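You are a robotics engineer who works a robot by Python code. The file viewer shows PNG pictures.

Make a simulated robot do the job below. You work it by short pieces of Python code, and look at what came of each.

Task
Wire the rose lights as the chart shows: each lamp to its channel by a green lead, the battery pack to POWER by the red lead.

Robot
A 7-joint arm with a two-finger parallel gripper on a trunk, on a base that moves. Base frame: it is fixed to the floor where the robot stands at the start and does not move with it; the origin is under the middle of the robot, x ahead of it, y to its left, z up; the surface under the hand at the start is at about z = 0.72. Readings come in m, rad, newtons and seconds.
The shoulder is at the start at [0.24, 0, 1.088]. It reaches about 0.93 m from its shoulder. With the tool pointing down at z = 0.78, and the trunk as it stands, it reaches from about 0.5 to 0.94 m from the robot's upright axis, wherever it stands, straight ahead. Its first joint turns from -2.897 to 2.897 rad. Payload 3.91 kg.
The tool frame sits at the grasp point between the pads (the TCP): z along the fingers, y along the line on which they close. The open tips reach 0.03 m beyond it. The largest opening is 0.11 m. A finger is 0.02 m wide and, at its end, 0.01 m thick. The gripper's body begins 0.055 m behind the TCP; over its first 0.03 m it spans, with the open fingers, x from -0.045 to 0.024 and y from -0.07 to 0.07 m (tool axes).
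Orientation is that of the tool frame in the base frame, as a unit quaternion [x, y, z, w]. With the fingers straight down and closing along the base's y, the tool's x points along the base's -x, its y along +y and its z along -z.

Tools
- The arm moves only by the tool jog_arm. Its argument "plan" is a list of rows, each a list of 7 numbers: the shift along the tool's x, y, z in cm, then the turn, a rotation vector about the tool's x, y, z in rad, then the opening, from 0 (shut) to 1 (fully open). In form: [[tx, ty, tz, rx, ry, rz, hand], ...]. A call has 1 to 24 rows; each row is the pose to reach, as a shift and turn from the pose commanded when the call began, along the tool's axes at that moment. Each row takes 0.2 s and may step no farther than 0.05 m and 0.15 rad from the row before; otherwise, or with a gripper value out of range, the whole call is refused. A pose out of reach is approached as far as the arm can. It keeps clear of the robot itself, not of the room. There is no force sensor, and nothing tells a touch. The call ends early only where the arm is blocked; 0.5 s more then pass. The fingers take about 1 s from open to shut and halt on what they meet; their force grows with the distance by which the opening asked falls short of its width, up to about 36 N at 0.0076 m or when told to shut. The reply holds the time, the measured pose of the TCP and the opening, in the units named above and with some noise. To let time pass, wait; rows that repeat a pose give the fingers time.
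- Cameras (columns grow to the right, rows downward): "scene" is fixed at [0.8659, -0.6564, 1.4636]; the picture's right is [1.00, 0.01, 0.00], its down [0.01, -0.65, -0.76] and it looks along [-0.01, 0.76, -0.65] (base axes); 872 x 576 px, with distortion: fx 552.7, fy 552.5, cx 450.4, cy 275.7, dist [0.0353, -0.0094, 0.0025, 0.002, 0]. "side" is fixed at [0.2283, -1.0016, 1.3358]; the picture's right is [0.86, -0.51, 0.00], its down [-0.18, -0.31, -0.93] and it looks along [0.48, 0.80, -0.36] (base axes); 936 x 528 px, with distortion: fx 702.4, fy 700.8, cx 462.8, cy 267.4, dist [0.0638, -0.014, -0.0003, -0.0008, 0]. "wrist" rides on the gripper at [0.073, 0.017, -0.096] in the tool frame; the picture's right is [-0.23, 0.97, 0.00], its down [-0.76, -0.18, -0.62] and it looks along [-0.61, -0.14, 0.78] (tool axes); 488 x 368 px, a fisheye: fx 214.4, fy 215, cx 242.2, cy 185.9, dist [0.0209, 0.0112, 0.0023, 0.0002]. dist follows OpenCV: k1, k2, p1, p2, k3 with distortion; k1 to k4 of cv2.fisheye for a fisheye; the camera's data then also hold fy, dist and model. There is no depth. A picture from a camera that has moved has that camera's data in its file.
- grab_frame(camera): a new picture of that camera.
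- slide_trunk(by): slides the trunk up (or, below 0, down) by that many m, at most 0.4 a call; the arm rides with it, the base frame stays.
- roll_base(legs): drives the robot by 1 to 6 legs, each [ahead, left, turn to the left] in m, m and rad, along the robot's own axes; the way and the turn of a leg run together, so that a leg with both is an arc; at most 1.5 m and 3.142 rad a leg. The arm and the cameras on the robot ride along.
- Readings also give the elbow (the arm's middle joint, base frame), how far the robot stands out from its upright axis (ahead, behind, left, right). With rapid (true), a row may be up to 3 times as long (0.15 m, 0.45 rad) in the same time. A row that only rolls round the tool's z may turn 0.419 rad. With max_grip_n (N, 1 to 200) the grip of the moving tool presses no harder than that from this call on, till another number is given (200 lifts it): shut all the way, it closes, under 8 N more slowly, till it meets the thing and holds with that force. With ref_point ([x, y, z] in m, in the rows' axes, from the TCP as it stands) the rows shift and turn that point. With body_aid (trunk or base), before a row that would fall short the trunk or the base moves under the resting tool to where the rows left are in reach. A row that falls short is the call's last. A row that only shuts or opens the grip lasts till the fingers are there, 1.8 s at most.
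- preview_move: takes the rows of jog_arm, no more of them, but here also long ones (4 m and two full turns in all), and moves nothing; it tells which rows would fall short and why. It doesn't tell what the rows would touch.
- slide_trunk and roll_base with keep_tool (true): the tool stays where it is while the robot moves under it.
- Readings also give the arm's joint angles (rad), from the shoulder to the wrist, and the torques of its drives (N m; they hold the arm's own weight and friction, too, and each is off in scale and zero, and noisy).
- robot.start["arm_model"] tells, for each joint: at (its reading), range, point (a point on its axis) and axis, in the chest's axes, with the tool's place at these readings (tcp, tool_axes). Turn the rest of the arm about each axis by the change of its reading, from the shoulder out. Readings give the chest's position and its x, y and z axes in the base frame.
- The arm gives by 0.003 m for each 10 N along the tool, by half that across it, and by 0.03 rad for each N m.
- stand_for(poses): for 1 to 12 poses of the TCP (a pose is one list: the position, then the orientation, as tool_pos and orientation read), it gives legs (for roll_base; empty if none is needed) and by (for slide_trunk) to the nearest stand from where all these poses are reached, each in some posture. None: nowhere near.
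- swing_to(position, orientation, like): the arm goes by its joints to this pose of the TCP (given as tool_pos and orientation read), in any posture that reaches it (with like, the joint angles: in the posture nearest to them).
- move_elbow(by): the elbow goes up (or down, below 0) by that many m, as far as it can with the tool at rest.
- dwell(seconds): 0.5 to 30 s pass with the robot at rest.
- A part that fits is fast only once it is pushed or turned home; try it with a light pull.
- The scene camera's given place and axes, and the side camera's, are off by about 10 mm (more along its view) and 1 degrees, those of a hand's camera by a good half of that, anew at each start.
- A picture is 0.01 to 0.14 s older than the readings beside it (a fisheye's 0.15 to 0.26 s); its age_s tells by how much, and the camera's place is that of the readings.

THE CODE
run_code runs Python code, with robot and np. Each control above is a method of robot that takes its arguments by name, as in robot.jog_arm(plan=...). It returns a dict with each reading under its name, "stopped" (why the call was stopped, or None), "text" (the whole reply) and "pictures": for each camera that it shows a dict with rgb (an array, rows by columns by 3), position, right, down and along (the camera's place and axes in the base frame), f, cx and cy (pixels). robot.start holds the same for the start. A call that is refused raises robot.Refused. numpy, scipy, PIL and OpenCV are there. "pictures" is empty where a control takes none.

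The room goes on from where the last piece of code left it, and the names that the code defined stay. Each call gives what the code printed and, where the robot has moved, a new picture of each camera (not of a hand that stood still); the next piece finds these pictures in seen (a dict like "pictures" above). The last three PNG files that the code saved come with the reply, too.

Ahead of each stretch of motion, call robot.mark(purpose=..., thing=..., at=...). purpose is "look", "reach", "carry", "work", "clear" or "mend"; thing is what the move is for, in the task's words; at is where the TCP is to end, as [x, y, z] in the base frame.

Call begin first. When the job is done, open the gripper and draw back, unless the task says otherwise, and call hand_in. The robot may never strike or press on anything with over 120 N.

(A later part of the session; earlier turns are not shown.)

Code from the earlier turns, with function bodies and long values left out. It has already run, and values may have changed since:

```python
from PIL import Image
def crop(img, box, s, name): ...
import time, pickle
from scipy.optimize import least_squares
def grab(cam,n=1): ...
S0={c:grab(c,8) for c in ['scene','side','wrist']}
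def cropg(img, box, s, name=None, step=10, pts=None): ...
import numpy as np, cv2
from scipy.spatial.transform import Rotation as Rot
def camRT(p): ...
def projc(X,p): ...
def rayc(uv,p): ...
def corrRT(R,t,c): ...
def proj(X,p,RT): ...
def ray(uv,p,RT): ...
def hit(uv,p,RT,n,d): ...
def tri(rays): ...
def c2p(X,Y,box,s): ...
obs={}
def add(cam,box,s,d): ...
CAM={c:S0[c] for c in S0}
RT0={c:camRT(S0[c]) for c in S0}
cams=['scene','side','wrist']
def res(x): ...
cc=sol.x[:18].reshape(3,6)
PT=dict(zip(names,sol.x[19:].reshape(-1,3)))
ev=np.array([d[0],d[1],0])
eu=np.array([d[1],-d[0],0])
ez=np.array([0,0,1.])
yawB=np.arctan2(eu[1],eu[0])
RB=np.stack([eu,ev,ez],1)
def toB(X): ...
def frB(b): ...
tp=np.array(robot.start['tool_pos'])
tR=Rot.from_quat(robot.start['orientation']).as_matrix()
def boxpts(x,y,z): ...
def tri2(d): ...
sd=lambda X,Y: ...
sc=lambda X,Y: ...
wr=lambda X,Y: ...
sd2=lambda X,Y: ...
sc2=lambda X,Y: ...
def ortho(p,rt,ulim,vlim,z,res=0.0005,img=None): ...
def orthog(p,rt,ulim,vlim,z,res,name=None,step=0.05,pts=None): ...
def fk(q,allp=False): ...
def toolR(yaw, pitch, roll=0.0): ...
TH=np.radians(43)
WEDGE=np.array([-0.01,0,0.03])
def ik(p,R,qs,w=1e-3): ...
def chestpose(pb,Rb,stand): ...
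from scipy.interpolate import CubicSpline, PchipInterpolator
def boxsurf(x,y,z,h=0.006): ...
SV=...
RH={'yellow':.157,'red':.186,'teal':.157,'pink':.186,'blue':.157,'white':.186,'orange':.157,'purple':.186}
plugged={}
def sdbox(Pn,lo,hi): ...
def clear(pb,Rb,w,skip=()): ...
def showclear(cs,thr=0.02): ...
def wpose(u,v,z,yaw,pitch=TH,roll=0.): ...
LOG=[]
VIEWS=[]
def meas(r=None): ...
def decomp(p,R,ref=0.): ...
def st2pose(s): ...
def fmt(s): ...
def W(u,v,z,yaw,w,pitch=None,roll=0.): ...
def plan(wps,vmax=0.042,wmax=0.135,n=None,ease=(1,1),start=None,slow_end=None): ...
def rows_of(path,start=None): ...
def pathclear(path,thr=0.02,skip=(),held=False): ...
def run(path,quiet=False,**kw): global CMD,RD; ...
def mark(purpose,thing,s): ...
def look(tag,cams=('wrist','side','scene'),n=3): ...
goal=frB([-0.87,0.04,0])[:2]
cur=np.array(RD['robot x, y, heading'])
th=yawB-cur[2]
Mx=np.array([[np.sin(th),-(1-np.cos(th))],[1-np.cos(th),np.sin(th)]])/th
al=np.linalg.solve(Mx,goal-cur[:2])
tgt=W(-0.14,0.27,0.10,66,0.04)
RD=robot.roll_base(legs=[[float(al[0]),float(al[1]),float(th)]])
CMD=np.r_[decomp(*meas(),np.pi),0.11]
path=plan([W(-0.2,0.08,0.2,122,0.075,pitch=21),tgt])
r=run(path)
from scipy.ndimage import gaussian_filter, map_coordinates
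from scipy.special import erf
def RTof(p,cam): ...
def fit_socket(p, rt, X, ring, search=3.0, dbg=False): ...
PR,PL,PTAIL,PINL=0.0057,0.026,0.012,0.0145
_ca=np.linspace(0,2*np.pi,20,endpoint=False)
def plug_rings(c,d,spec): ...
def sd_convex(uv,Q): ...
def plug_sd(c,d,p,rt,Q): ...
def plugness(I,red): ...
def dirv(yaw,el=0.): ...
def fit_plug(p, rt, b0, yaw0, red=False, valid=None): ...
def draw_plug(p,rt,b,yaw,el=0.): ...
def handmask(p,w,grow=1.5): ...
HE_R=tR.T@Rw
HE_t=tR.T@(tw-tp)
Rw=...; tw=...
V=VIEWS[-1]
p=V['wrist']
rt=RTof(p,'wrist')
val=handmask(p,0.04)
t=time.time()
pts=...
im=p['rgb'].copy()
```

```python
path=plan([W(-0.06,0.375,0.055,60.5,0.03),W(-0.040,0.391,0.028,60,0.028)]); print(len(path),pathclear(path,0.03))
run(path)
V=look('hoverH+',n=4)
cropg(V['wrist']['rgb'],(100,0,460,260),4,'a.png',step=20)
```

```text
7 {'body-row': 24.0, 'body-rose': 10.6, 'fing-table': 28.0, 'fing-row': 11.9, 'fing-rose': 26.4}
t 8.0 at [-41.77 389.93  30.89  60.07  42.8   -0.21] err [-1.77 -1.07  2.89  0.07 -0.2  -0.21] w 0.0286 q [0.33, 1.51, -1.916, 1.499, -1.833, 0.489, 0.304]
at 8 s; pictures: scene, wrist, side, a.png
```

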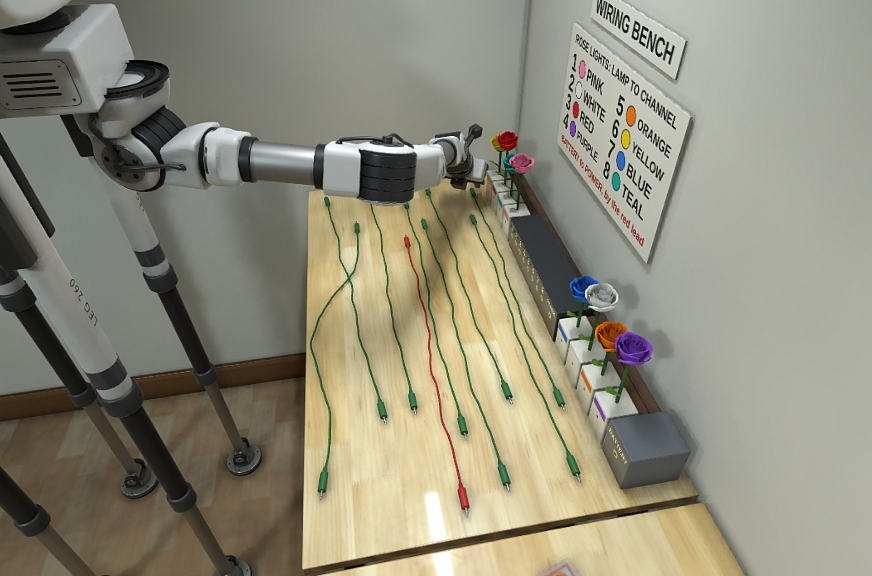

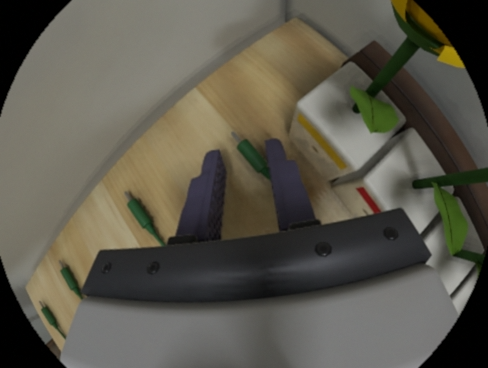

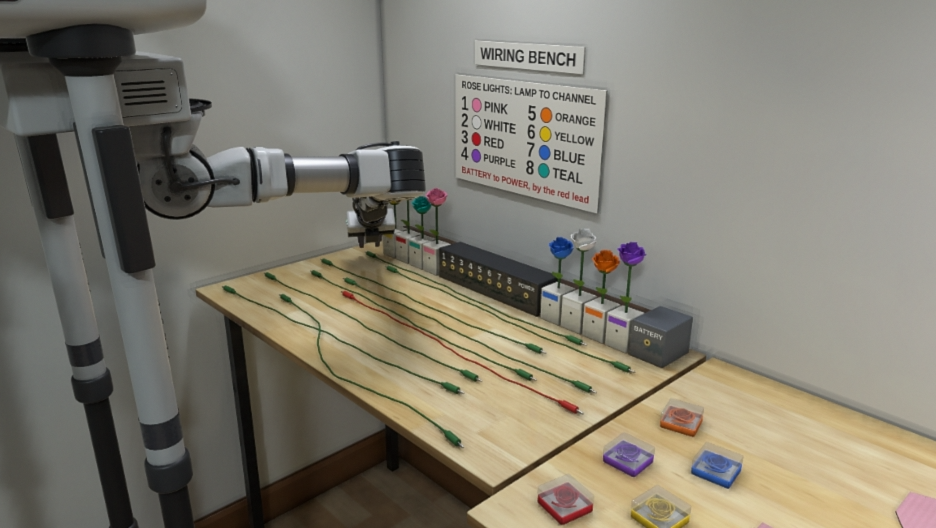

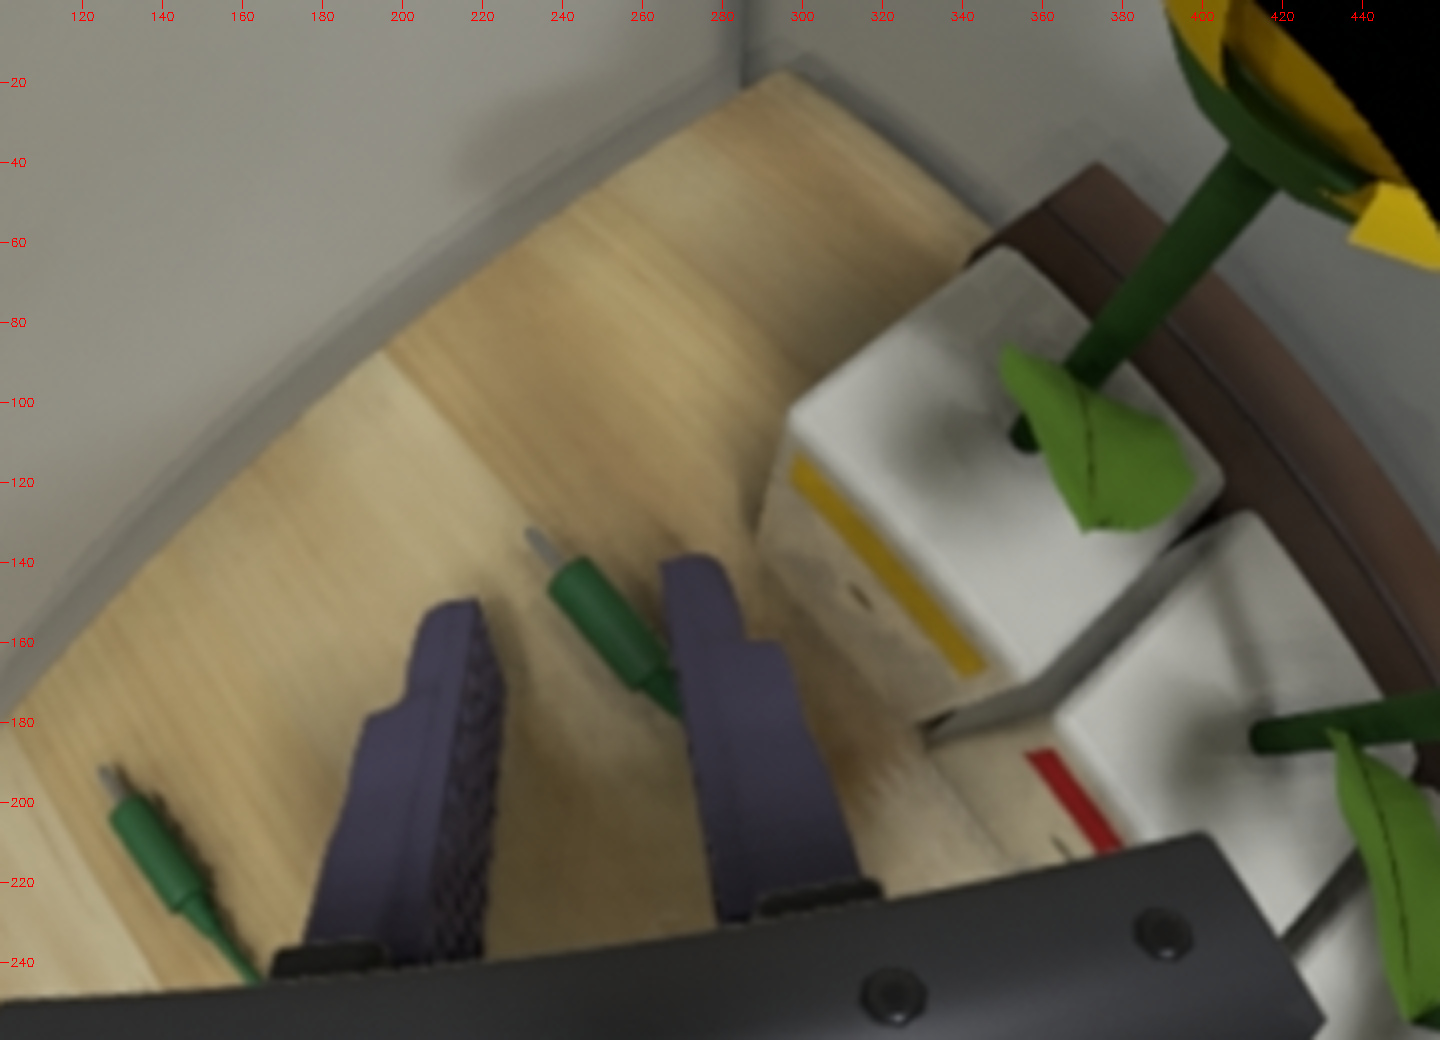

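```python
HE_t=np.array([0.073,0.017,-0.096])
V0={'tag':'start','wrist':S0['wrist'],'scene':S0['scene'],'side':S0['side'],'rd':{k:v for k,v in robot.start.items() if k!='pictures'},'cmd':None}
if VIEWS[0]['tag']!='start': VIEWS.insert(0,V0)
plugs=[k for k in PT if k[-1] in '+-']
PYAW={k:(np.pi/2 if k[-1]=='+' else -np.pi/2) for k in plugs}; PYAW['B+']=np.radians(98); PYAW['B-']=np.radians(-82); PYAW['A-']=np.radians(-100)
def detect(p,cam,w=None,pl=plugs,rt=None,qmin=0.55,search=3.):
    rt=rt or RTof(p,cam); val=handmask(p,w,4) if cam=='wrist' else None; out={}
    H,Wd=p['rgb'].shape[:2]
    def vis(X,m=4):
        uv=proj(X,p,rt)[0]; x,y=int(round(uv[0])),int(round(uv[1]))
        return m<=x<Wd-m and m<=y<H-m and (val is None or val[y,x])
    for k in SV:
        X=frB([0,SV[k],SZ])
        if k in plugged or not vis(X): continue
        o=fit_socket(p,rt,X,k not in RH,search=search if cam=='wrist' else 1.)
        if o is not None and o[1]>(qmin if k not in RH else 0.75): out[k]=o[0]
    for k in pl:
        b=toB(PT[k]); b[2]=0.0058; d=dirv(PYAW[k])
        if not all(vis(frB(b)+d*s) for s in (-0.012,0,0.014)): continue
        o=fit_plug(p,rt,b,PYAW[k],k[0]=='R',handmask(p,w,4) if cam=='wrist' else None)
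        if o is not None and o[2]<0.12 and np.linalg.norm(o[0]-b)<0.012: out[k]=proj(frB(o[0]),p,rt)[0]
    return out
SZ=0.0396
t=time.time()
for V in VIEWS:
    V['det']=detect(V['wrist'],'wrist',V['rd']['width']); print(V['tag'],list(V['det']))
DET={'scene':detect(S0['scene'],'scene',qmin=0.45),'side':detect(VIEWS[1]['side'],'side')}
print({c:list(DET[c]) for c in DET},time.time()-t)
FO=[]
for (X,Y),P3 in zip([(478,598),(507,685),(661,563)],[(0.01,-1),(-0.01,-1),(0.01,1)]): FO.append((c2p(X,Y,(100,0),4),[P3[0],P3[1]*0.0143,0.03]))
for (X,Y),P3 in zip([(633,455),(655,527),(823,417)],[(0.01,-1),(-0.01,-1),(0.01,1)]): FO.append((c2p(X,Y,(0,0),3),[P3[0],P3[1]*0.0201,0.03]))
for (X,Y),P3 in zip([(317,507),(383,645),(1438,285),(1439,452)],[(0.01,-1),(-0.01,-1),(0.01,1),(-0.01,1)]): FO.append((c2p(X,Y,(120,90),7),[P3[0],P3[1]*0.0551,0.03]))
FUV=np.array([f[0] for f in FO]); FX=np.array([f[1] for f in FO])
def toolfromcam(p):
    Rw,tw=camRT(p); R=Rw@HE_R.T; return R,tw-R@HE_t
sk=list(SV); extra=['tabFL','tabFR','tabBR','batTFR','batTBR','stem_blue','stem_purple']
def runBA(views,plugs=plugs):
    nV=len(views); T0=[toolfromcam(V['wrist']) for V in views]
    def unpack(x):
        i=0
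        def take(n):
            nonlocal i; i+=n; return x[i-n:i]
        C=take(18).reshape(3,6); dv=take(6*nV).reshape(nV,6); g=take(5); sv=take(len(sk)); pp=take(2*len(plugs)).reshape(-1,2); ex=take(3*len(extra)).reshape(-1,3); su=take(len(sk)); fw=take(2)
        X={}
        for k,v,du in zip(sk,sv,su): X[k]=frB([g[0]+g[1]*v+du,v,g[2]+g[3]])
        for k,q in zip(plugs,pp): X[k]=frB([q[0],q[1],g[2]+0.0058])
        for k,q in zip(extra,ex): X[k]=frB(q)
        return C,dv,g,sv,X,su,fw
    def f(x,det=False):
        C,dv,g,sv,X,su,fw=unpack(x); r=[]; D={}
        for i,c in enumerate(('scene','side')):
            rt=corrRT(*RT0[c],C[i]); ks=[k for k in DET[c] if k in X]
            e=proj(np.array([X[k] for k in ks]),CAM[c],rt)-np.array([DET[c][k] for k in ks]); r.append(e.ravel()/0.25); D[c]=(ks,e)
            e=proj(np.array([X[k] for k in extra]),CAM[c],rt)-np.array([obs[k][c] for k in extra]); r.append(e.ravel()/0.5)
            r+= [C[i,:3]/0.01,C[i,3:]/0.008]
        he=corrRT(HE_R,HE_t,C[2]); r+=[C[2,:3]/0.007,C[2,3:]/0.004]
        e=proj(FX+np.outer(np.sign(FX[:,1]),[0,fw[0],0]),CAM['wrist'],he)-FUV; r.append(e.ravel()/0.6); D['fing']=(range(len(e)),e); r.append(fw/0.0005)
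        for V,(R,t),d in zip(views,T0,dv):
            R=Rot.from_rotvec(d[:3]).as_matrix()@R; t=t+d[3:]; ks=[k for k in V['det'] if k in X]
            e=proj(np.array([X[k] for k in ks]),V['wrist'],(R@he[0],t+R@he[1]))-np.array([V['det'][k] for k in ks]); r.append(e.ravel()/0.25); D[V['tag']]=(ks,e)
            r+=[d[:3]/0.002,d[3:]/0.001]
        ch=np.array([sv[sk.index('c%d'%i)] for i in range(1,9)]); r.append(np.diff(ch,2)/0.0001)
        r.append(np.array([su[i]/(0.0003 if k in RH or k=='battery' else 0.00005) for i,k in enumerate(sk)]))
        r.append(np.array([toB(X[k])[2]-g[2] for k in extra[:3]])/0.001); r.append(g[4:])
        return D if det else np.concatenate(r)
    x0=np.r_[cc.ravel(),np.zeros(6*nV),[0,0,0,SZ,0],[SV[k] for k in sk],np.array([toB(PT[k])[:2] for k in plugs]).ravel(),np.array([toB(PT[k]) for k in extra]).ravel(),np.zeros(len(sk)+2)]
    s=least_squares(f,x0,loss='soft_l1',x_scale=0.001,max_nfev=40)
    return unpack(s.x),f(s.x,True),s
t=time.time(); (C,dv,g,sv,XB,su,fw),D,s=runBA(VIEWS); print(time.time()-t,s.cost)
print('C',C); print('dv',dv); print('g',g,'fw',fw); print(dict(zip(sk,np.round(sv*1e3,1))),np.round(su*1e3,2))
for k,(ks,e) in D.items(): print(k,len(e),np.sqrt((e**2).mean()).round(2),[(a,np.round(b,1).tolist()) for a,b in zip(ks,e) if np.abs(b).max()>0.6])
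for V,d in zip(VIEWS,dv):
    R,t=toolfromcam(V['wrist']); Rv=Rot.from_rotvec(d[:3]).as_matrix()@R
    print(V['tag'],'vis',fmt(decomp(toB(t+d[3:]),RB.T@Rv,1.5)),'cam',fmt(decomp(toB(t),RB.T@R,1.5)),'rd',fmt(decomp(*meas(V['rd']),1.5)),'cmd',None if V['cmd'] is None else fmt(V['cmd']))
```

```text
start ['red', 'teal', 'pink', 'c1', 'c2', 'R+', 'E+', 'G+', 'A-', 'B-', 'C-', 'R-', 'D-', 'E-', 'F-']
afterbase ['yellow', 'red', 'teal', 'pink', 'blue', 'white', 'orange', 'purple', 'power', 'c5', 'c6', 'c7', 'c8', 'R+', 'E+', 'F+', 'G+', 'A-', 'B-', 'C-', 'R-', 'D-', 'E-', 'F-', 'H-', 'H+']
way1 ['yellow', 'red', 'teal', 'pink', 'c1', 'c2', 'c3', 'c4', 'B+', 'C+', 'D+', 'F+', 'G+', 'H+']
hoverH+ ['yellow', 'B+', 'C+', 'F+']
{'scene': ['red', 'teal', 'blue', 'white', 'orange', 'purple', 'battery', 'power', 'c1', 'c2', 'c3', 'c4', 'c5', 'c6', 'c7', 'c8', 'B+', 'A+', 'C+', 'D+', 'R+', 'E+', 'F+', 'G+', 'A-', 'B-', 'C-', 'R-', 'D-', 'E-', 'F-', 'G-', 'H-', 'H+'], 'side': ['yellow', 'red', 'teal', 'pink', 'blue', 'white', 'orange', 'purple', 'battery', 'power', 'c1', 'c2', 'c3', 'c4', 'c5', 'c6', 'c7', 'c8', 'B+', 'A+', 'C+', 'D+', 'R+', 'E+', 'F+', 'G+', 'A-', 'B-', 'C-', 'R-', 'D-', 'E-', 'F-', 'G-', 'H-', 'H+']} 18.625807523727417
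4.354748249053955 42.48130224070457
C [[ 0.0113 -0.0009 -0.0017 -0.0056 -0.0017 -0.0104]
 [ 0.0012  0.0086  0.0045 -0.0032  0.0025 -0.004 ]
 [ 0.003   0.0104 -0.0087 -0.0029 -0.      0.0001]]
dv [[-0.0007 -0.0004  0.0002  0.0012  0.0009  0.0002]
 [ 0.001   0.0004 -0.0009 -0.0007 -0.0007  0.0014]
 [ 0.0005 -0.0008  0.008   0.0002  0.0003 -0.0006]
 [-0.0002 -0.     -0.0009 -0.0002 -0.0003 -0.0006]]
g [-0.     -0.0006  0.0003  0.0395  0.    ] fw [0.0013 0.    ]
{'yellow': np.float64(370.1), 'red': np.float64(316.1), 'teal': np.float64(262.0), 'pink': np.float64(207.8), 'blue': np.float64(-169.1), 'white': np.float64(-223.1), 'orange': np.float64(-277.2), 'purple': np.float64(-331.3), 'battery': np.float64(-396.5), 'power': np.float64(-104.0), 'c1': np.float64(154.7), 'c2': np.float64(124.7), 'c3': np.float64(94.6), 'c4': np.float64(64.5), 'c5': np.float64(34.5), 'c6': np.float64(4.4), 'c7': np.float64(-25.6), 'c8': np.float64(-55.7)} [-0.15 -0.27 -0.3  -0.23 -0.11 -0.14 -0.2  -0.26  0.02  0.    0.01  0.01  0.    0.    0.    0.01  0.    0.  ]
scene 34 0.09 []
side 36 0.09 []
fing 10 0.77 [(1, [-0.0, 2.2]), (4, [0.6, -0.8]), (6, [-0.2, -0.7]), (7, [0.8, 1.2]), (9, [0.1, 1.6])]
start 15 0.13 []
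afterbase 26 0.12 []
way1 14 0.05 []
hoverH+ 4 0.06 []
start vis [-438.9  -258.94  243.46  168.51   -0.02    0.04] cam [-440.27 -259.61  243.3   168.5     0.      0.  ] rd [-437.35 -260.82  243.5   168.5     0.     -0.  ] cmd None
afterbase vis [-232.26 -117.49  243.96  180.39    0.01   -0.02] cam [-231.4  -116.94  242.61  180.44    0.      0.04] rd [-230.37 -117.87  243.08  180.32    0.11   -0.01] cmd [-230.37 -117.87  243.08  180.32    0.11   -0.01]
way1 vis [-140.75  268.92   98.39   66.35   43.05   -0.01] cam [-140.9   268.59   98.96   65.89   43.01    0.02] rd [-140.51  267.93   99.48   65.85   43.16    0.03] cmd [-140.  270.  100.   66.   43.    0.]
hoverH+ vis [-43.04 390.47  28.82  59.86  42.91  -0.25] cam [-42.79 390.74  29.44  59.91  42.92  -0.24] rd [-41.77 389.93  30.89  60.07  42.8   -0.21] cmd [-40. 391.  28.  60.  43.   0.]
at 8 s; pictures: none, as the robot has not moved
```

```python
cc=C.copy(); RT={c:corrRT(*RT0[c],cc[i]) for i,c in enumerate(cams)}
ZT=g[2]; SZ=g[2]+g[3]
SK={k:toB(XB[k]) for k in sk}
for k in sk: SV[k]=SK[k][1]
for k in plugs: PT[k]=XB[k]
HE=corrRT(HE_R,HE_t,cc[2]); print(HE)
PZ=ZT+0.0058
static=set(plugs)
def detect_w(p,w,rt,search=3.):
    val=handmask(p,w,4); out={}
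    def vis(X,m=5):
        uv=proj(X,p,rt)[0]; x,y=int(round(uv[0])),int(round(uv[1]))
        return m<=x<488-m and m<=y<368-m and val[y,x]
    for k in SK:
        X=frB(SK[k])
        if k in plugged or not vis(X): continue
        v=rt[1]-X
        if -(v@eu)/np.linalg.norm(v)<0.13: continue
        o=fit_socket(p,rt,X,k not in RH,search=search)
        if o is not None and o[1]>(0.5 if k not in RH else 0.7): out[k]=(X,o[0])
    for k in static:
        b=toB(PT[k]); b[2]=PZ; d=dirv(PYAW[k])
        if not all(vis(frB(b)+d*s) for s in (-0.008,0,0.014)): continue
        o=fit_plug(p,rt,b,PYAW[k],k[0]=='R',val)
        if o is not None and o[2]<0.12 and np.linalg.norm(o[0]-b)<0.008: out[k]=(frB(b),proj(frB(o[0]),p,rt)[0])
    return out
def localize(V,quiet=False):
    p=V['wrist']; R0_,t0=toolfromcam(p); d=np.zeros(6)
    def pose(d):
        R=Rot.from_rotvec(d[:3]).as_matrix()@R0_; t=t0+d[3:]; return R,t,(R@HE[0],t+R@HE[1])
    det=detect_w(p,V['rd']['width'],pose(d)[2]); ks=list(det); sd=np.full(6,np.nan); e=np.zeros((0,2))
    while ks:
        X=np.array([det[k][0] for k in ks]); uv=np.array([det[k][1] for k in ks])
        f=lambda d:np.r_[((proj(X,p,pose(d)[2])-uv)/0.18).ravel(),d[:3]/0.004,d[3:]/0.001]
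        s=least_squares(f,d,x_scale=0.001,loss='soft_l1',f_scale=2.); d=s.x; e=proj(X,p,pose(d)[2])-uv
        n=np.linalg.norm(e,axis=1)
        if n.max()>0.8:
            if not quiet: print('  drop',ks[n.argmax()],e[n.argmax()].round(1))
            ks.pop(int(n.argmax())); d=np.zeros(6); continue
        sd=np.sqrt(np.diag(np.linalg.inv(s.jac.T@s.jac))); break
    R,t,rt=pose(d); V['rt']=rt; V['R']=R; V['t']=t; V['det2']={k:det[k] for k in ks}
    V['st']=decomp(toB(t),RB.T@R,V['cmd'][3]); V['off']=V['st']-V['cmd'][:6]
    if not quiet: print(V['tag'],'vis',fmt(V['st']),'off',fmt(V['off']),'d',np.round(d*1e3,1),'sd',np.round(sd[3:]*1e3,2),'rms',np.sqrt((e**2).mean()).round(2) if len(e) else None,ks)
    return V
V=localize(VIEWS[-1]); p=V['wrist']
o=fit_plug(p,V['rt'],np.r_[toB(PT['H+'])[:2],PZ],np.pi/2,valid=handmask(p,0.0286,2)); print(o,toB(PT['H+']))
c=o[0]; yaw=np.radians(60); tg=W(c[0]-0.0045*np.cos(yaw),c[1]-0.0045*np.sin(yaw),ZT+0.0013,60,0.028)
print(fmt(tg),showclear([clear(*st2pose(tg),0.03)]))
```

```text
(array([[-0.2142, -0.7653, -0.607 ],
       [ 0.9768, -0.1693, -0.1313],
       [-0.0023, -0.6211,  0.7837]]), array([ 0.0736,  0.0141, -0.0959]))
hoverH+ vis [-43.09 390.32  28.79  59.81  42.62  -0.36] off [-3.09 -0.68  0.79 -0.19 -0.38 -0.36] d [-5.6 -0.3 -1.9 -0.2 -0.3 -0.6] sd [0.15 0.15 0.37] rms 0.14 ['yellow', 'B+', 'F+', 'H+', 'C+']
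(array([-0.0331,  0.4014,  0.0061]), np.float64(1.5650645006525132), 0.05706811848345641, np.float64(-0.22106153402591916)) [-0.0332  0.4011  0.0061]
[-35.36 397.49   1.6   60.    43.     0.  ] {'body-row': np.float64(7.6), 'body-rose': np.float64(7.5), 'fing-table': np.float64(1.6), 'fing-row': np.float64(8.4)}
at 8 s; pictures: none, as the robot has not moved
```

```python
def comp(tg,V=None):
    V=V or VIEWS[-1]; s=tg.copy(); s[:3]-=V['off'][:3]; return s
path=plan([comp(tg)],vmax=0.014); print(len(path))
run(path)
V=localize(look('graspH+',n=3)); p=V['wrist']
o=fit_plug(p,V['rt'],np.r_[toB(PT['H+'])[:2],PZ],np.pi/2,valid=handmask(p,0.0286,2)); print(o)
cropg(p['rgb'],(160,80,360,240),6,'a.png',step=20)
```

```text
5
t 9.5 at [-32.8  399.58   1.01  60.1   42.86  -0.12] err [-0.54  1.41  0.2   0.1  -0.14 -0.12] w 0.0286 q [0.278, 1.459, -1.944, 1.401, -1.81, 0.447, 0.253]
graspH+ vis [-34.75 398.67  -0.69  59.84  42.23  -0.38] off [-2.49  0.5  -1.5  -0.16 -0.77 -0.38] d [-12.1   0.5  -1.4  -0.2  -0.7  -0.7] sd [0.11 0.08 0.35] rms 0.17 ['yellow', 'F+', 'H+', 'C+']
(array([-0.0332,  0.4013,  0.0061]), np.float64(1.5665903603858735), 0.07991753240073318, np.float64(-0.0780106841839652))
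at 9 s; pictures: scene, wrist, side, a.png
```

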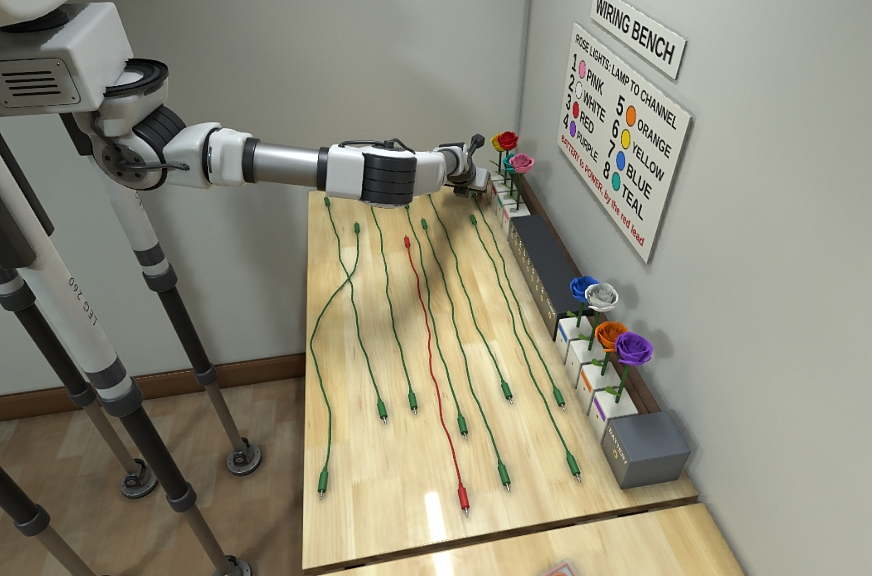

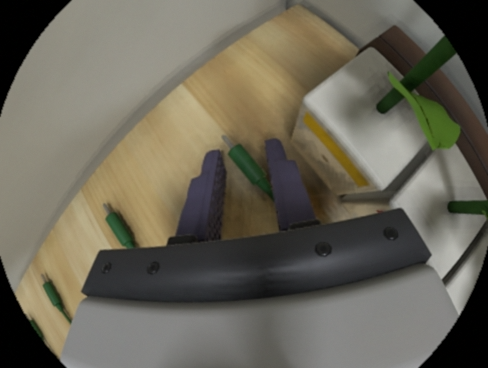

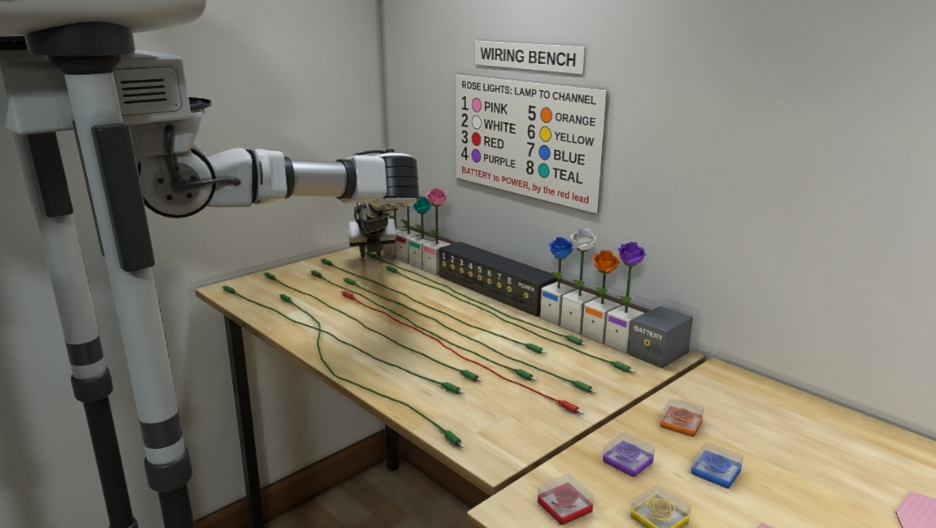

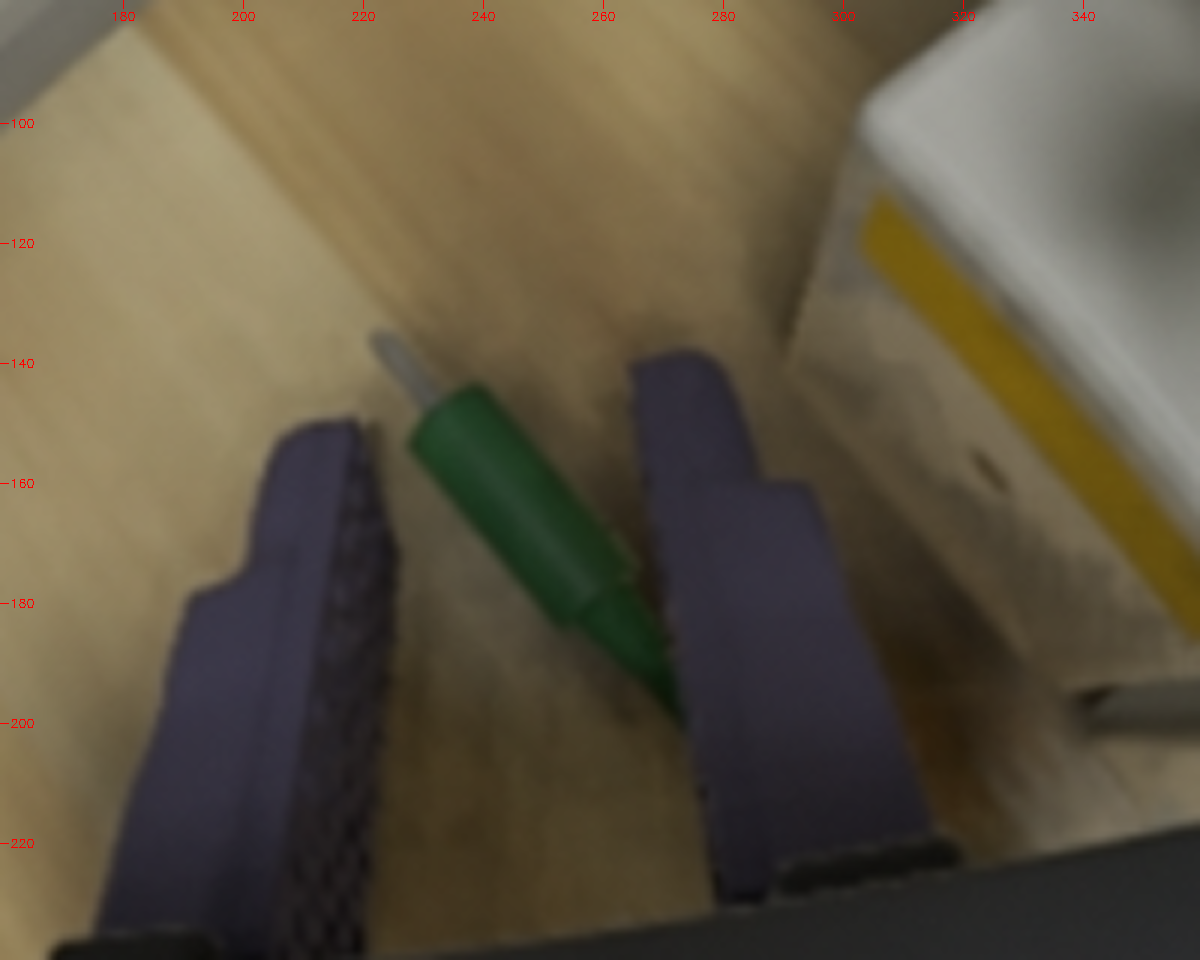

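```python
for c,r in LOG[-2:]: print(r['joint torques'],r['chest position'])
s=CMD.copy(); s[6]=0
run([s]); print(RD['joint torques'])
V=localize(look('heldH+',n=3)) if static.discard('H+') is None else None
p=V['wrist']
o=fit_plug(p,V['rt'],np.r_[toB(PT['H+'])[:2],PZ],np.radians(62),valid=handmask(p,RD['width']+0.002,1)); print(o,np.degrees(o[1]))
a=cropg(p['rgb'],(190,100,310,230),6,None,step=20); b=cropg(p['rgb'],(190,100,310,230),6,None,step=20,pts=draw_plug(p,V['rt'],o[0],o[1]))
Image.fromarray(np.hstack([a,b])).save('a.png')
```

```text
[1.16, 19.56, 9.03, 0.39, 0.06, -0.7, -0.4] [0.2908, 0.0768, 1.0851]
[2.23, 19.57, 7.99, 0.8, 0.13, -0.44, -0.36] [0.2919, 0.0758, 1.0876]
t 10.2 at [-31.59 400.05   0.82  59.96  42.91  -0.24] err [ 0.67  1.87  0.01 -0.04 -0.09 -0.24] w 0.0107 q [0.278, 1.461, -1.943, 1.401, -1.808, 0.447, 0.251]
[2.01, 19.08, 7.8, 0.67, -0.05, -0.53, -0.32]
heldH+ vis [-33.49 399.41  -0.18  59.93  42.78  -0.19] off [-1.23  1.23 -0.99 -0.07 -0.22 -0.19] d [-4.4  0.  -0.5  0.  -0.4 -1.5] sd [0.14 0.09 0.39] rms 0.21 ['yellow', 'F+', 'C+']
(array([-0.0322,  0.401 ,  0.0061]), np.float64(1.0389557030840448), 0.055368236135641916, np.float64(0.6425399967235329)) 59.527776887762855
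at 10 s; pictures: scene, wrist, side, a.png
```

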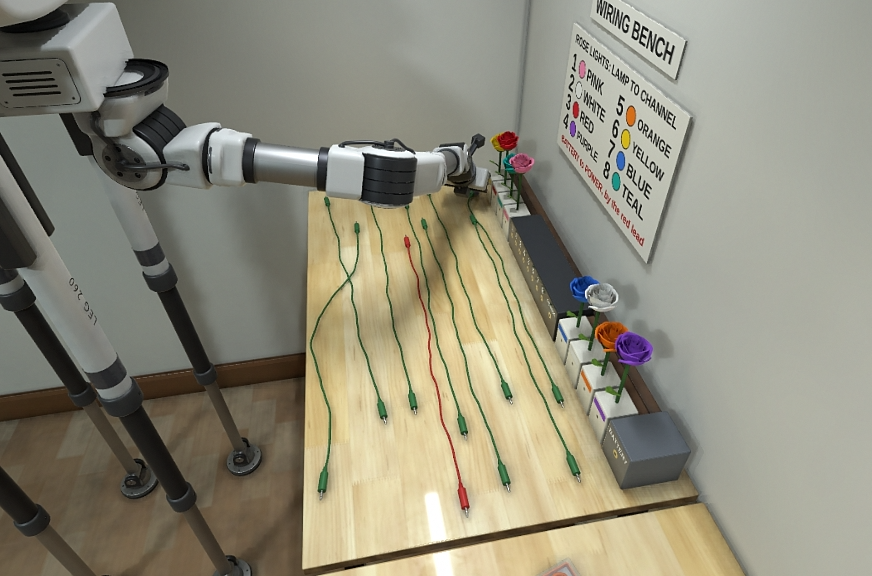

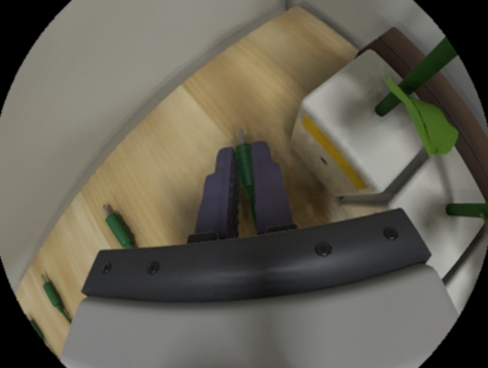

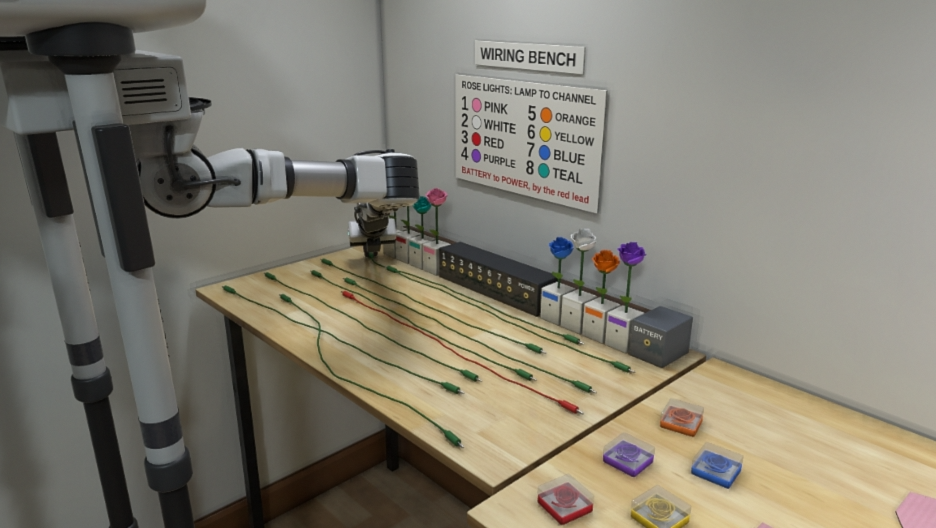

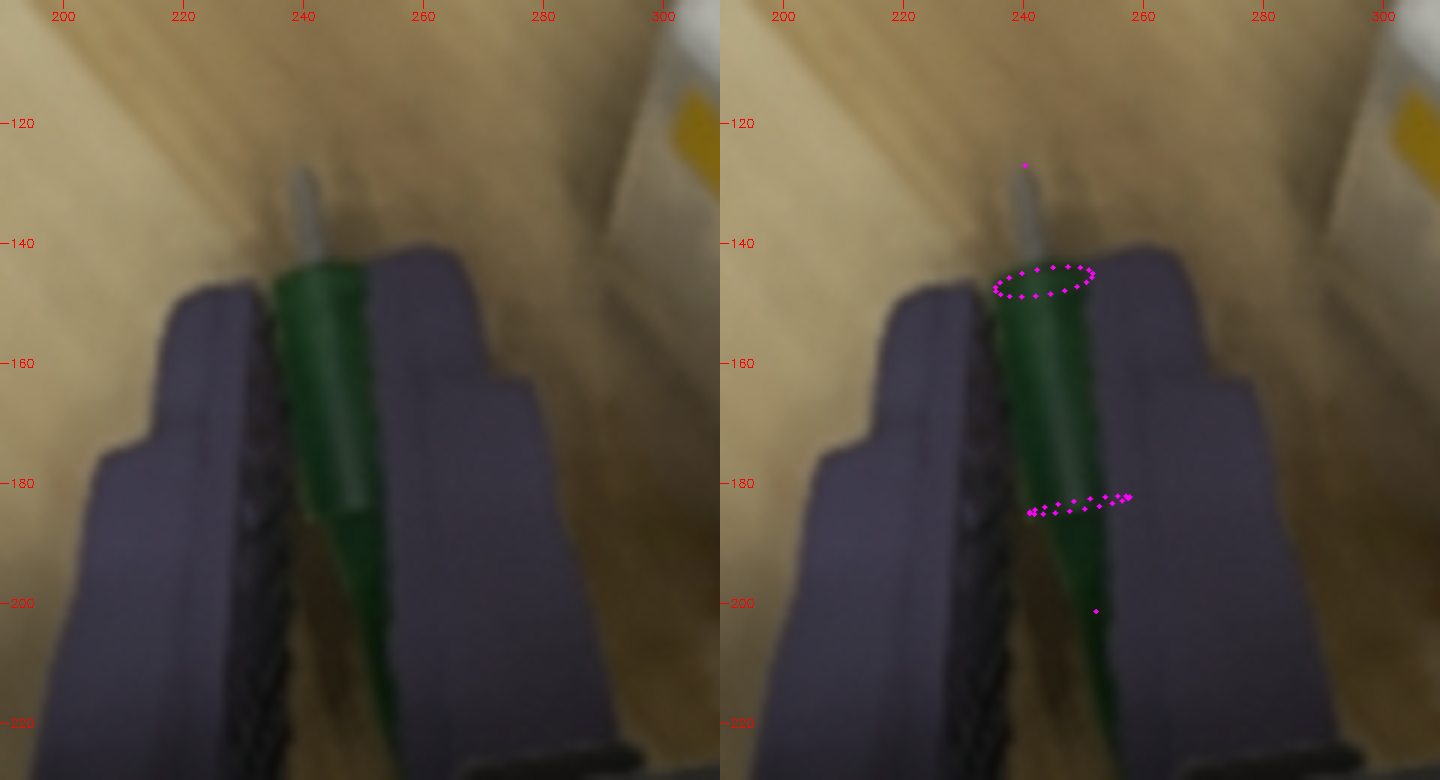

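```python
def set_hold(V,b,yaw,el=0.):
    global HOLD
    R=RB.T@V['R']; t=toB(V['t']); d=np.array([np.cos(yaw)*np.cos(el),np.sin(yaw)*np.cos(el),np.sin(el)])
    HOLD={'c':R.T@(b-t),'d':R.T@d}
    rel=toolR(0,TH)@(HOLD['c']-WEDGE); dd=toolR(0,TH)@HOLD['d']
    print('hold: centre from wedge',np.round(rel*1e3,2),'yaw',np.degrees(np.arctan2(dd[1],dd[0])).round(2),'el',np.degrees(np.arcsin(dd[2])).round(2))
def tip_t(): return HOLD['c']+HOLD['d']*(PL/2+PINL)
def ins_state(k,depth,w=0.,dv=0.,dz=0.):
    # state that puts the pin tip 'depth' into socket k (negative: short of it)
    s=least_squares(lambda a:(toolR(a[0],a[1])@HOLD['d'])[1:],[0,TH]).x
    R=toolR(*s); p=SK[k]+[depth,dv,dz]-R@tip_t()
    return np.r_[p+R@WEDGE,s[0],s[1],0,w]
set_hold(V,o[0],o[1])
tg=ins_state('yellow',-0.010); print(fmt(tg))
path=plan([W(-0.042,0.398,0.018,54,0),W(-0.056,0.385,0.033,26,0),tg+[0.001,0,0,0,0,0,0]],vmax=0.03); print(len(path),pathclear(path,0.02))
mark('carry','green lead plug to the yellow lamp',ins_state('yellow',0.0145))
run(path)
V=localize(look('preYellow',n=4)); p=V['wrist']
def held_pts(V):
    c=V['t']+V['R']@HOLD['c']; d=V['R']@HOLD['d']
    return np.vstack([plug_rings(c,d,[(PL/2,PR),(-PL/2,PR)])[::2],c+d*(PL/2+PINL),c-d*(PL/2+PTAIL)])
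def show_ins(V,k,name='a.png'):
    p=V['wrist']; X=np.vstack([held_pts(V),frB(SK[k])])
    a=cropg(p['rgb'],(200,85,290,205),6,None,step=20); b=cropg(p['rgb'],(200,85,290,205),6,None,step=20,pts=proj(X,p,V['rt']))
    c=np.round(proj(frB(SK[k]),CAM['side'],RT['side'])[0]).astype(int); bx=(c[0]-36,c[1]-18,c[0]+12,c[1]+12)
    s1=cropg(V['side']['rgb'],bx,12,None,step=0); s2=cropg(V['side']['rgb'],bx,12,None,step=0,pts=proj(X[-3:],CAM['side'],RT['side']))
    Image.fromarray(np.hstack([a,b,np.vstack([s1,s2])])).save(name)
    print('tip - socket (mm)',np.round((toB(X[-3])-SK[k])*1e3,2))
show_ins(V,'yellow')
```

```text
hold: centre from wedge [ 2.02 -0.3   6.29] yaw -0.4 el 0.22
[-39.91 370.4   33.52   0.4   42.78   0.  ]
10 {'body-row': 4.4, 'body-rose': 5.1, 'fing-table': 0.8, 'fing-row': 15.5}
t 12.5 at [-39.74 368.8   33.17   0.53  42.69  -0.14] err [-0.83 -1.6  -0.35  0.13 -0.09 -0.14] w 0.0107 q [0.152, 1.33, -1.724, 1.531, -2.566, 1.349, 1.564]
preYellow vis [-41.87 371.71  32.84   1.36  42.7    0.02] off [-2.96  1.31 -0.68  0.96 -0.08  0.02] d [ 1.5  1.6 13.9 -1.6  0.7 -1.1] sd [0.21 0.15 0.42] rms 0.08 ['yellow', 'red', 'teal', 'pink', 'c1']
tip - socket (mm) [-11.95   1.8   -0.72]
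at 13 s; pictures: scene, wrist, side, a.png
```

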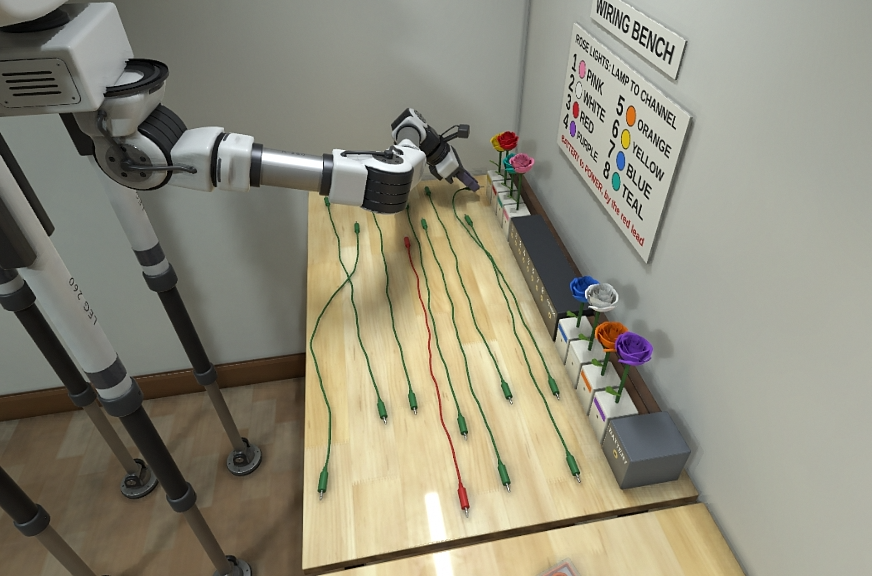

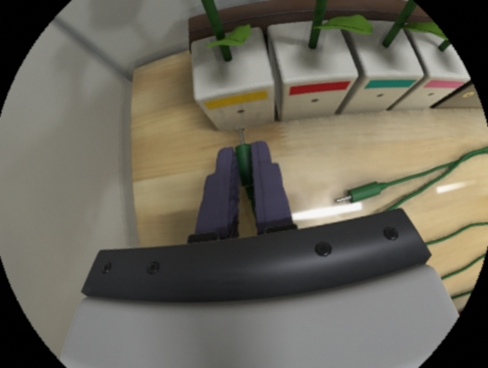

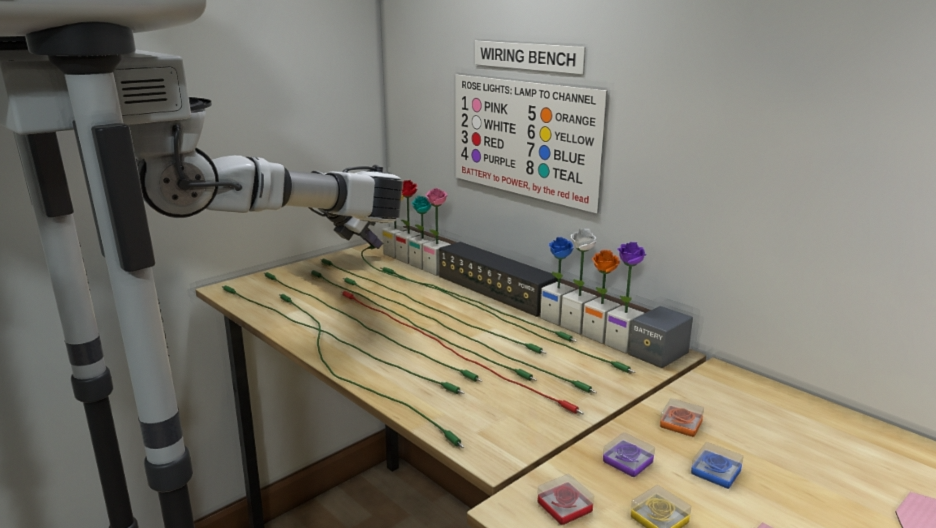

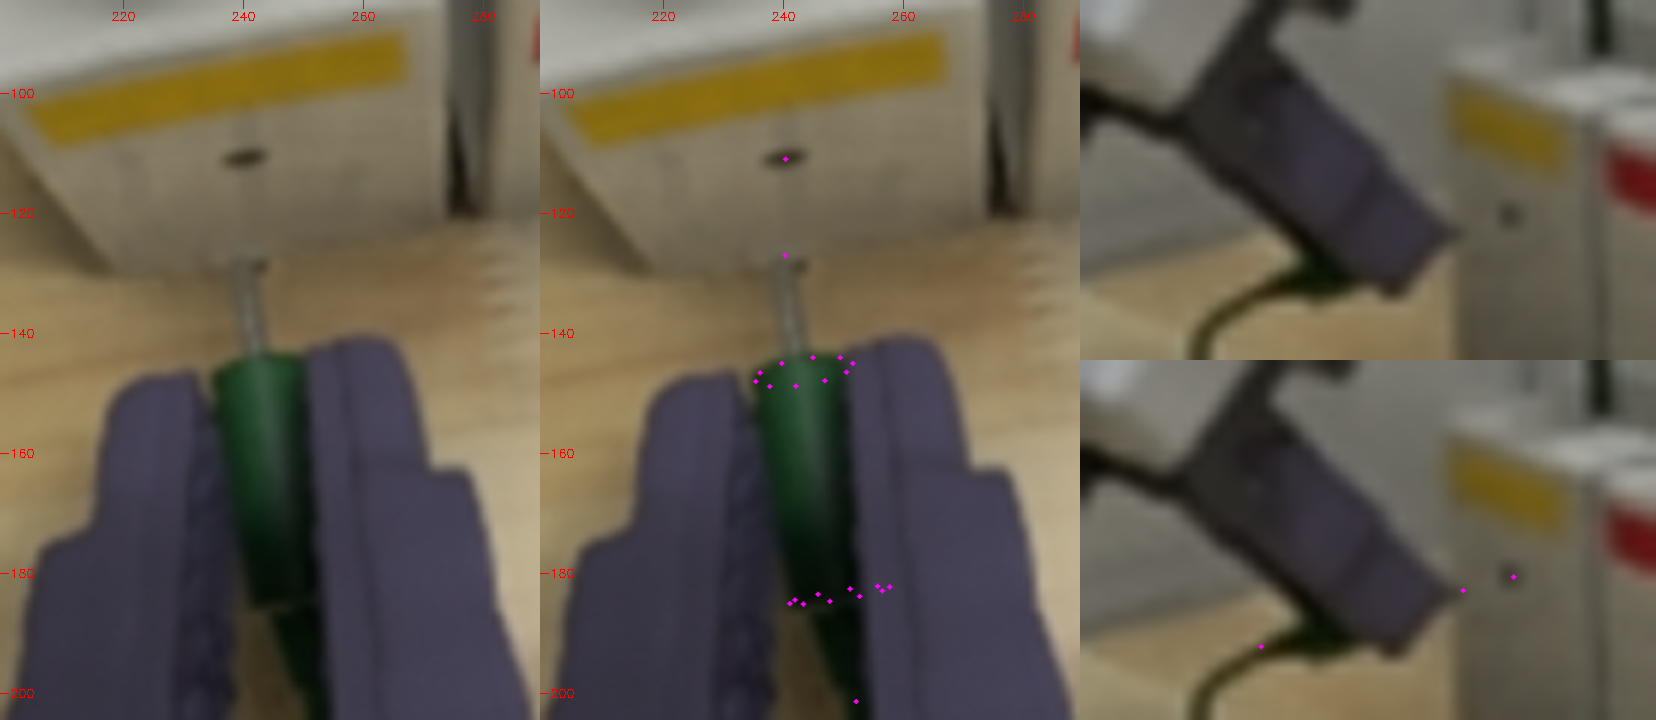

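```python
def pin_offset(V,s0=0.002,s1=0.010,dbg=False):
    # sideways offset (m, to the left) of the seen pin from the model's, at mid pin
    p=V['wrist']; c=V['t']+V['R']@HOLD['c']; d=V['R']@HOLD['d']; l=np.cross(ez,d); l/=np.linalg.norm(l)
    ss=np.linspace(s0,s1,12); ls=np.linspace(-0.0045,0.0045,61)
    X=c+d*(PL/2+ss[:,None,None])+l*ls[None,:,None]; uv=proj(X.reshape(-1,3),p,V['rt'])
    I=np.stack([map_coordinates(p['rgbf'][...,i],[uv[:,1],uv[:,0]],order=1) for i in range(3)],-1).reshape(len(ss),len(ls),3).mean(0)
    q=(I[:,2]-I[:,0])/(I.sum(1)+1); q=q-np.polyval(np.polyfit(np.r_[ls[:8],ls[-8:]],np.r_[q[:8],q[-8:]],1),ls)
    wq=np.clip(q-0.3*q.max(),0,None); return float((wq*ls).sum()/wq.sum()),float(q.max())
for Vx in VIEWS[-2:]: print(pin_offset(Vx))
def refine_hold(V):
    o,q=pin_offset(V)
    if q>0.02 and abs(o)<0.0012:
        d=V['R']@HOLD['d']; l=np.cross(ez,d); l/=np.linalg.norm(l); l=V['R'].T@l
        HOLD['c']=HOLD['c']+l*o*0.4; dd=HOLD['d']+l*o*0.6/(PL/2+0.006); HOLD['d']=dd/np.linalg.norm(dd)
    print('pin offset',round(o*1e3,2),round(q,3))
refine_hold(VIEWS[-2]); print(pin_offset(VIEWS[-1]))
def comp6(tg,V=None):
    V=V or VIEWS[-1]; s=tg.copy(); s[:6]-=V['off']; return s
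tg=ins_state('yellow',-0.003); s=comp6(tg); print(fmt(tg),fmt(s))
run(plan([s],n=3))
V=localize(look('preYellow2',n=4)); show_ins(V,'yellow')
```

```text
(0.0005612410084609149, 0.10895860969177831)
(0.0006076264694683767, 0.10417336387289927)
pin offset 0.56 0.109
(6.955096671660269e-05, 0.10636811517179018)
[-32.91 370.21  33.52  -0.61  42.78   0.  ] [-29.95 368.9   34.19  -1.57  42.86  -0.02]
t 13.5 at [-30.53 368.73  33.49  -1.29  43.23  -0.09] err [-0.58 -0.18 -0.7   0.28  0.37 -0.08] w 0.0107 q [0.134, 1.33, -1.717, 1.494, -2.569, 1.358, 1.574]
preYellow2 vis [-31.87 369.23  33.47  -1.45  43.2   -0.2 ] off [-1.93  0.33 -0.72  0.12  0.33 -0.18] d [-0.7  0.5 -2.6 -1.3 -0.7 -0.3] sd [0.19 0.13 0.39] rms 0.08 ['yellow', 'red', 'teal', 'pink', 'c1']
tip - socket (mm) [-2.02 -1.39  0.16]
at 14 s; pictures: scene, wrist, side, a.png
```

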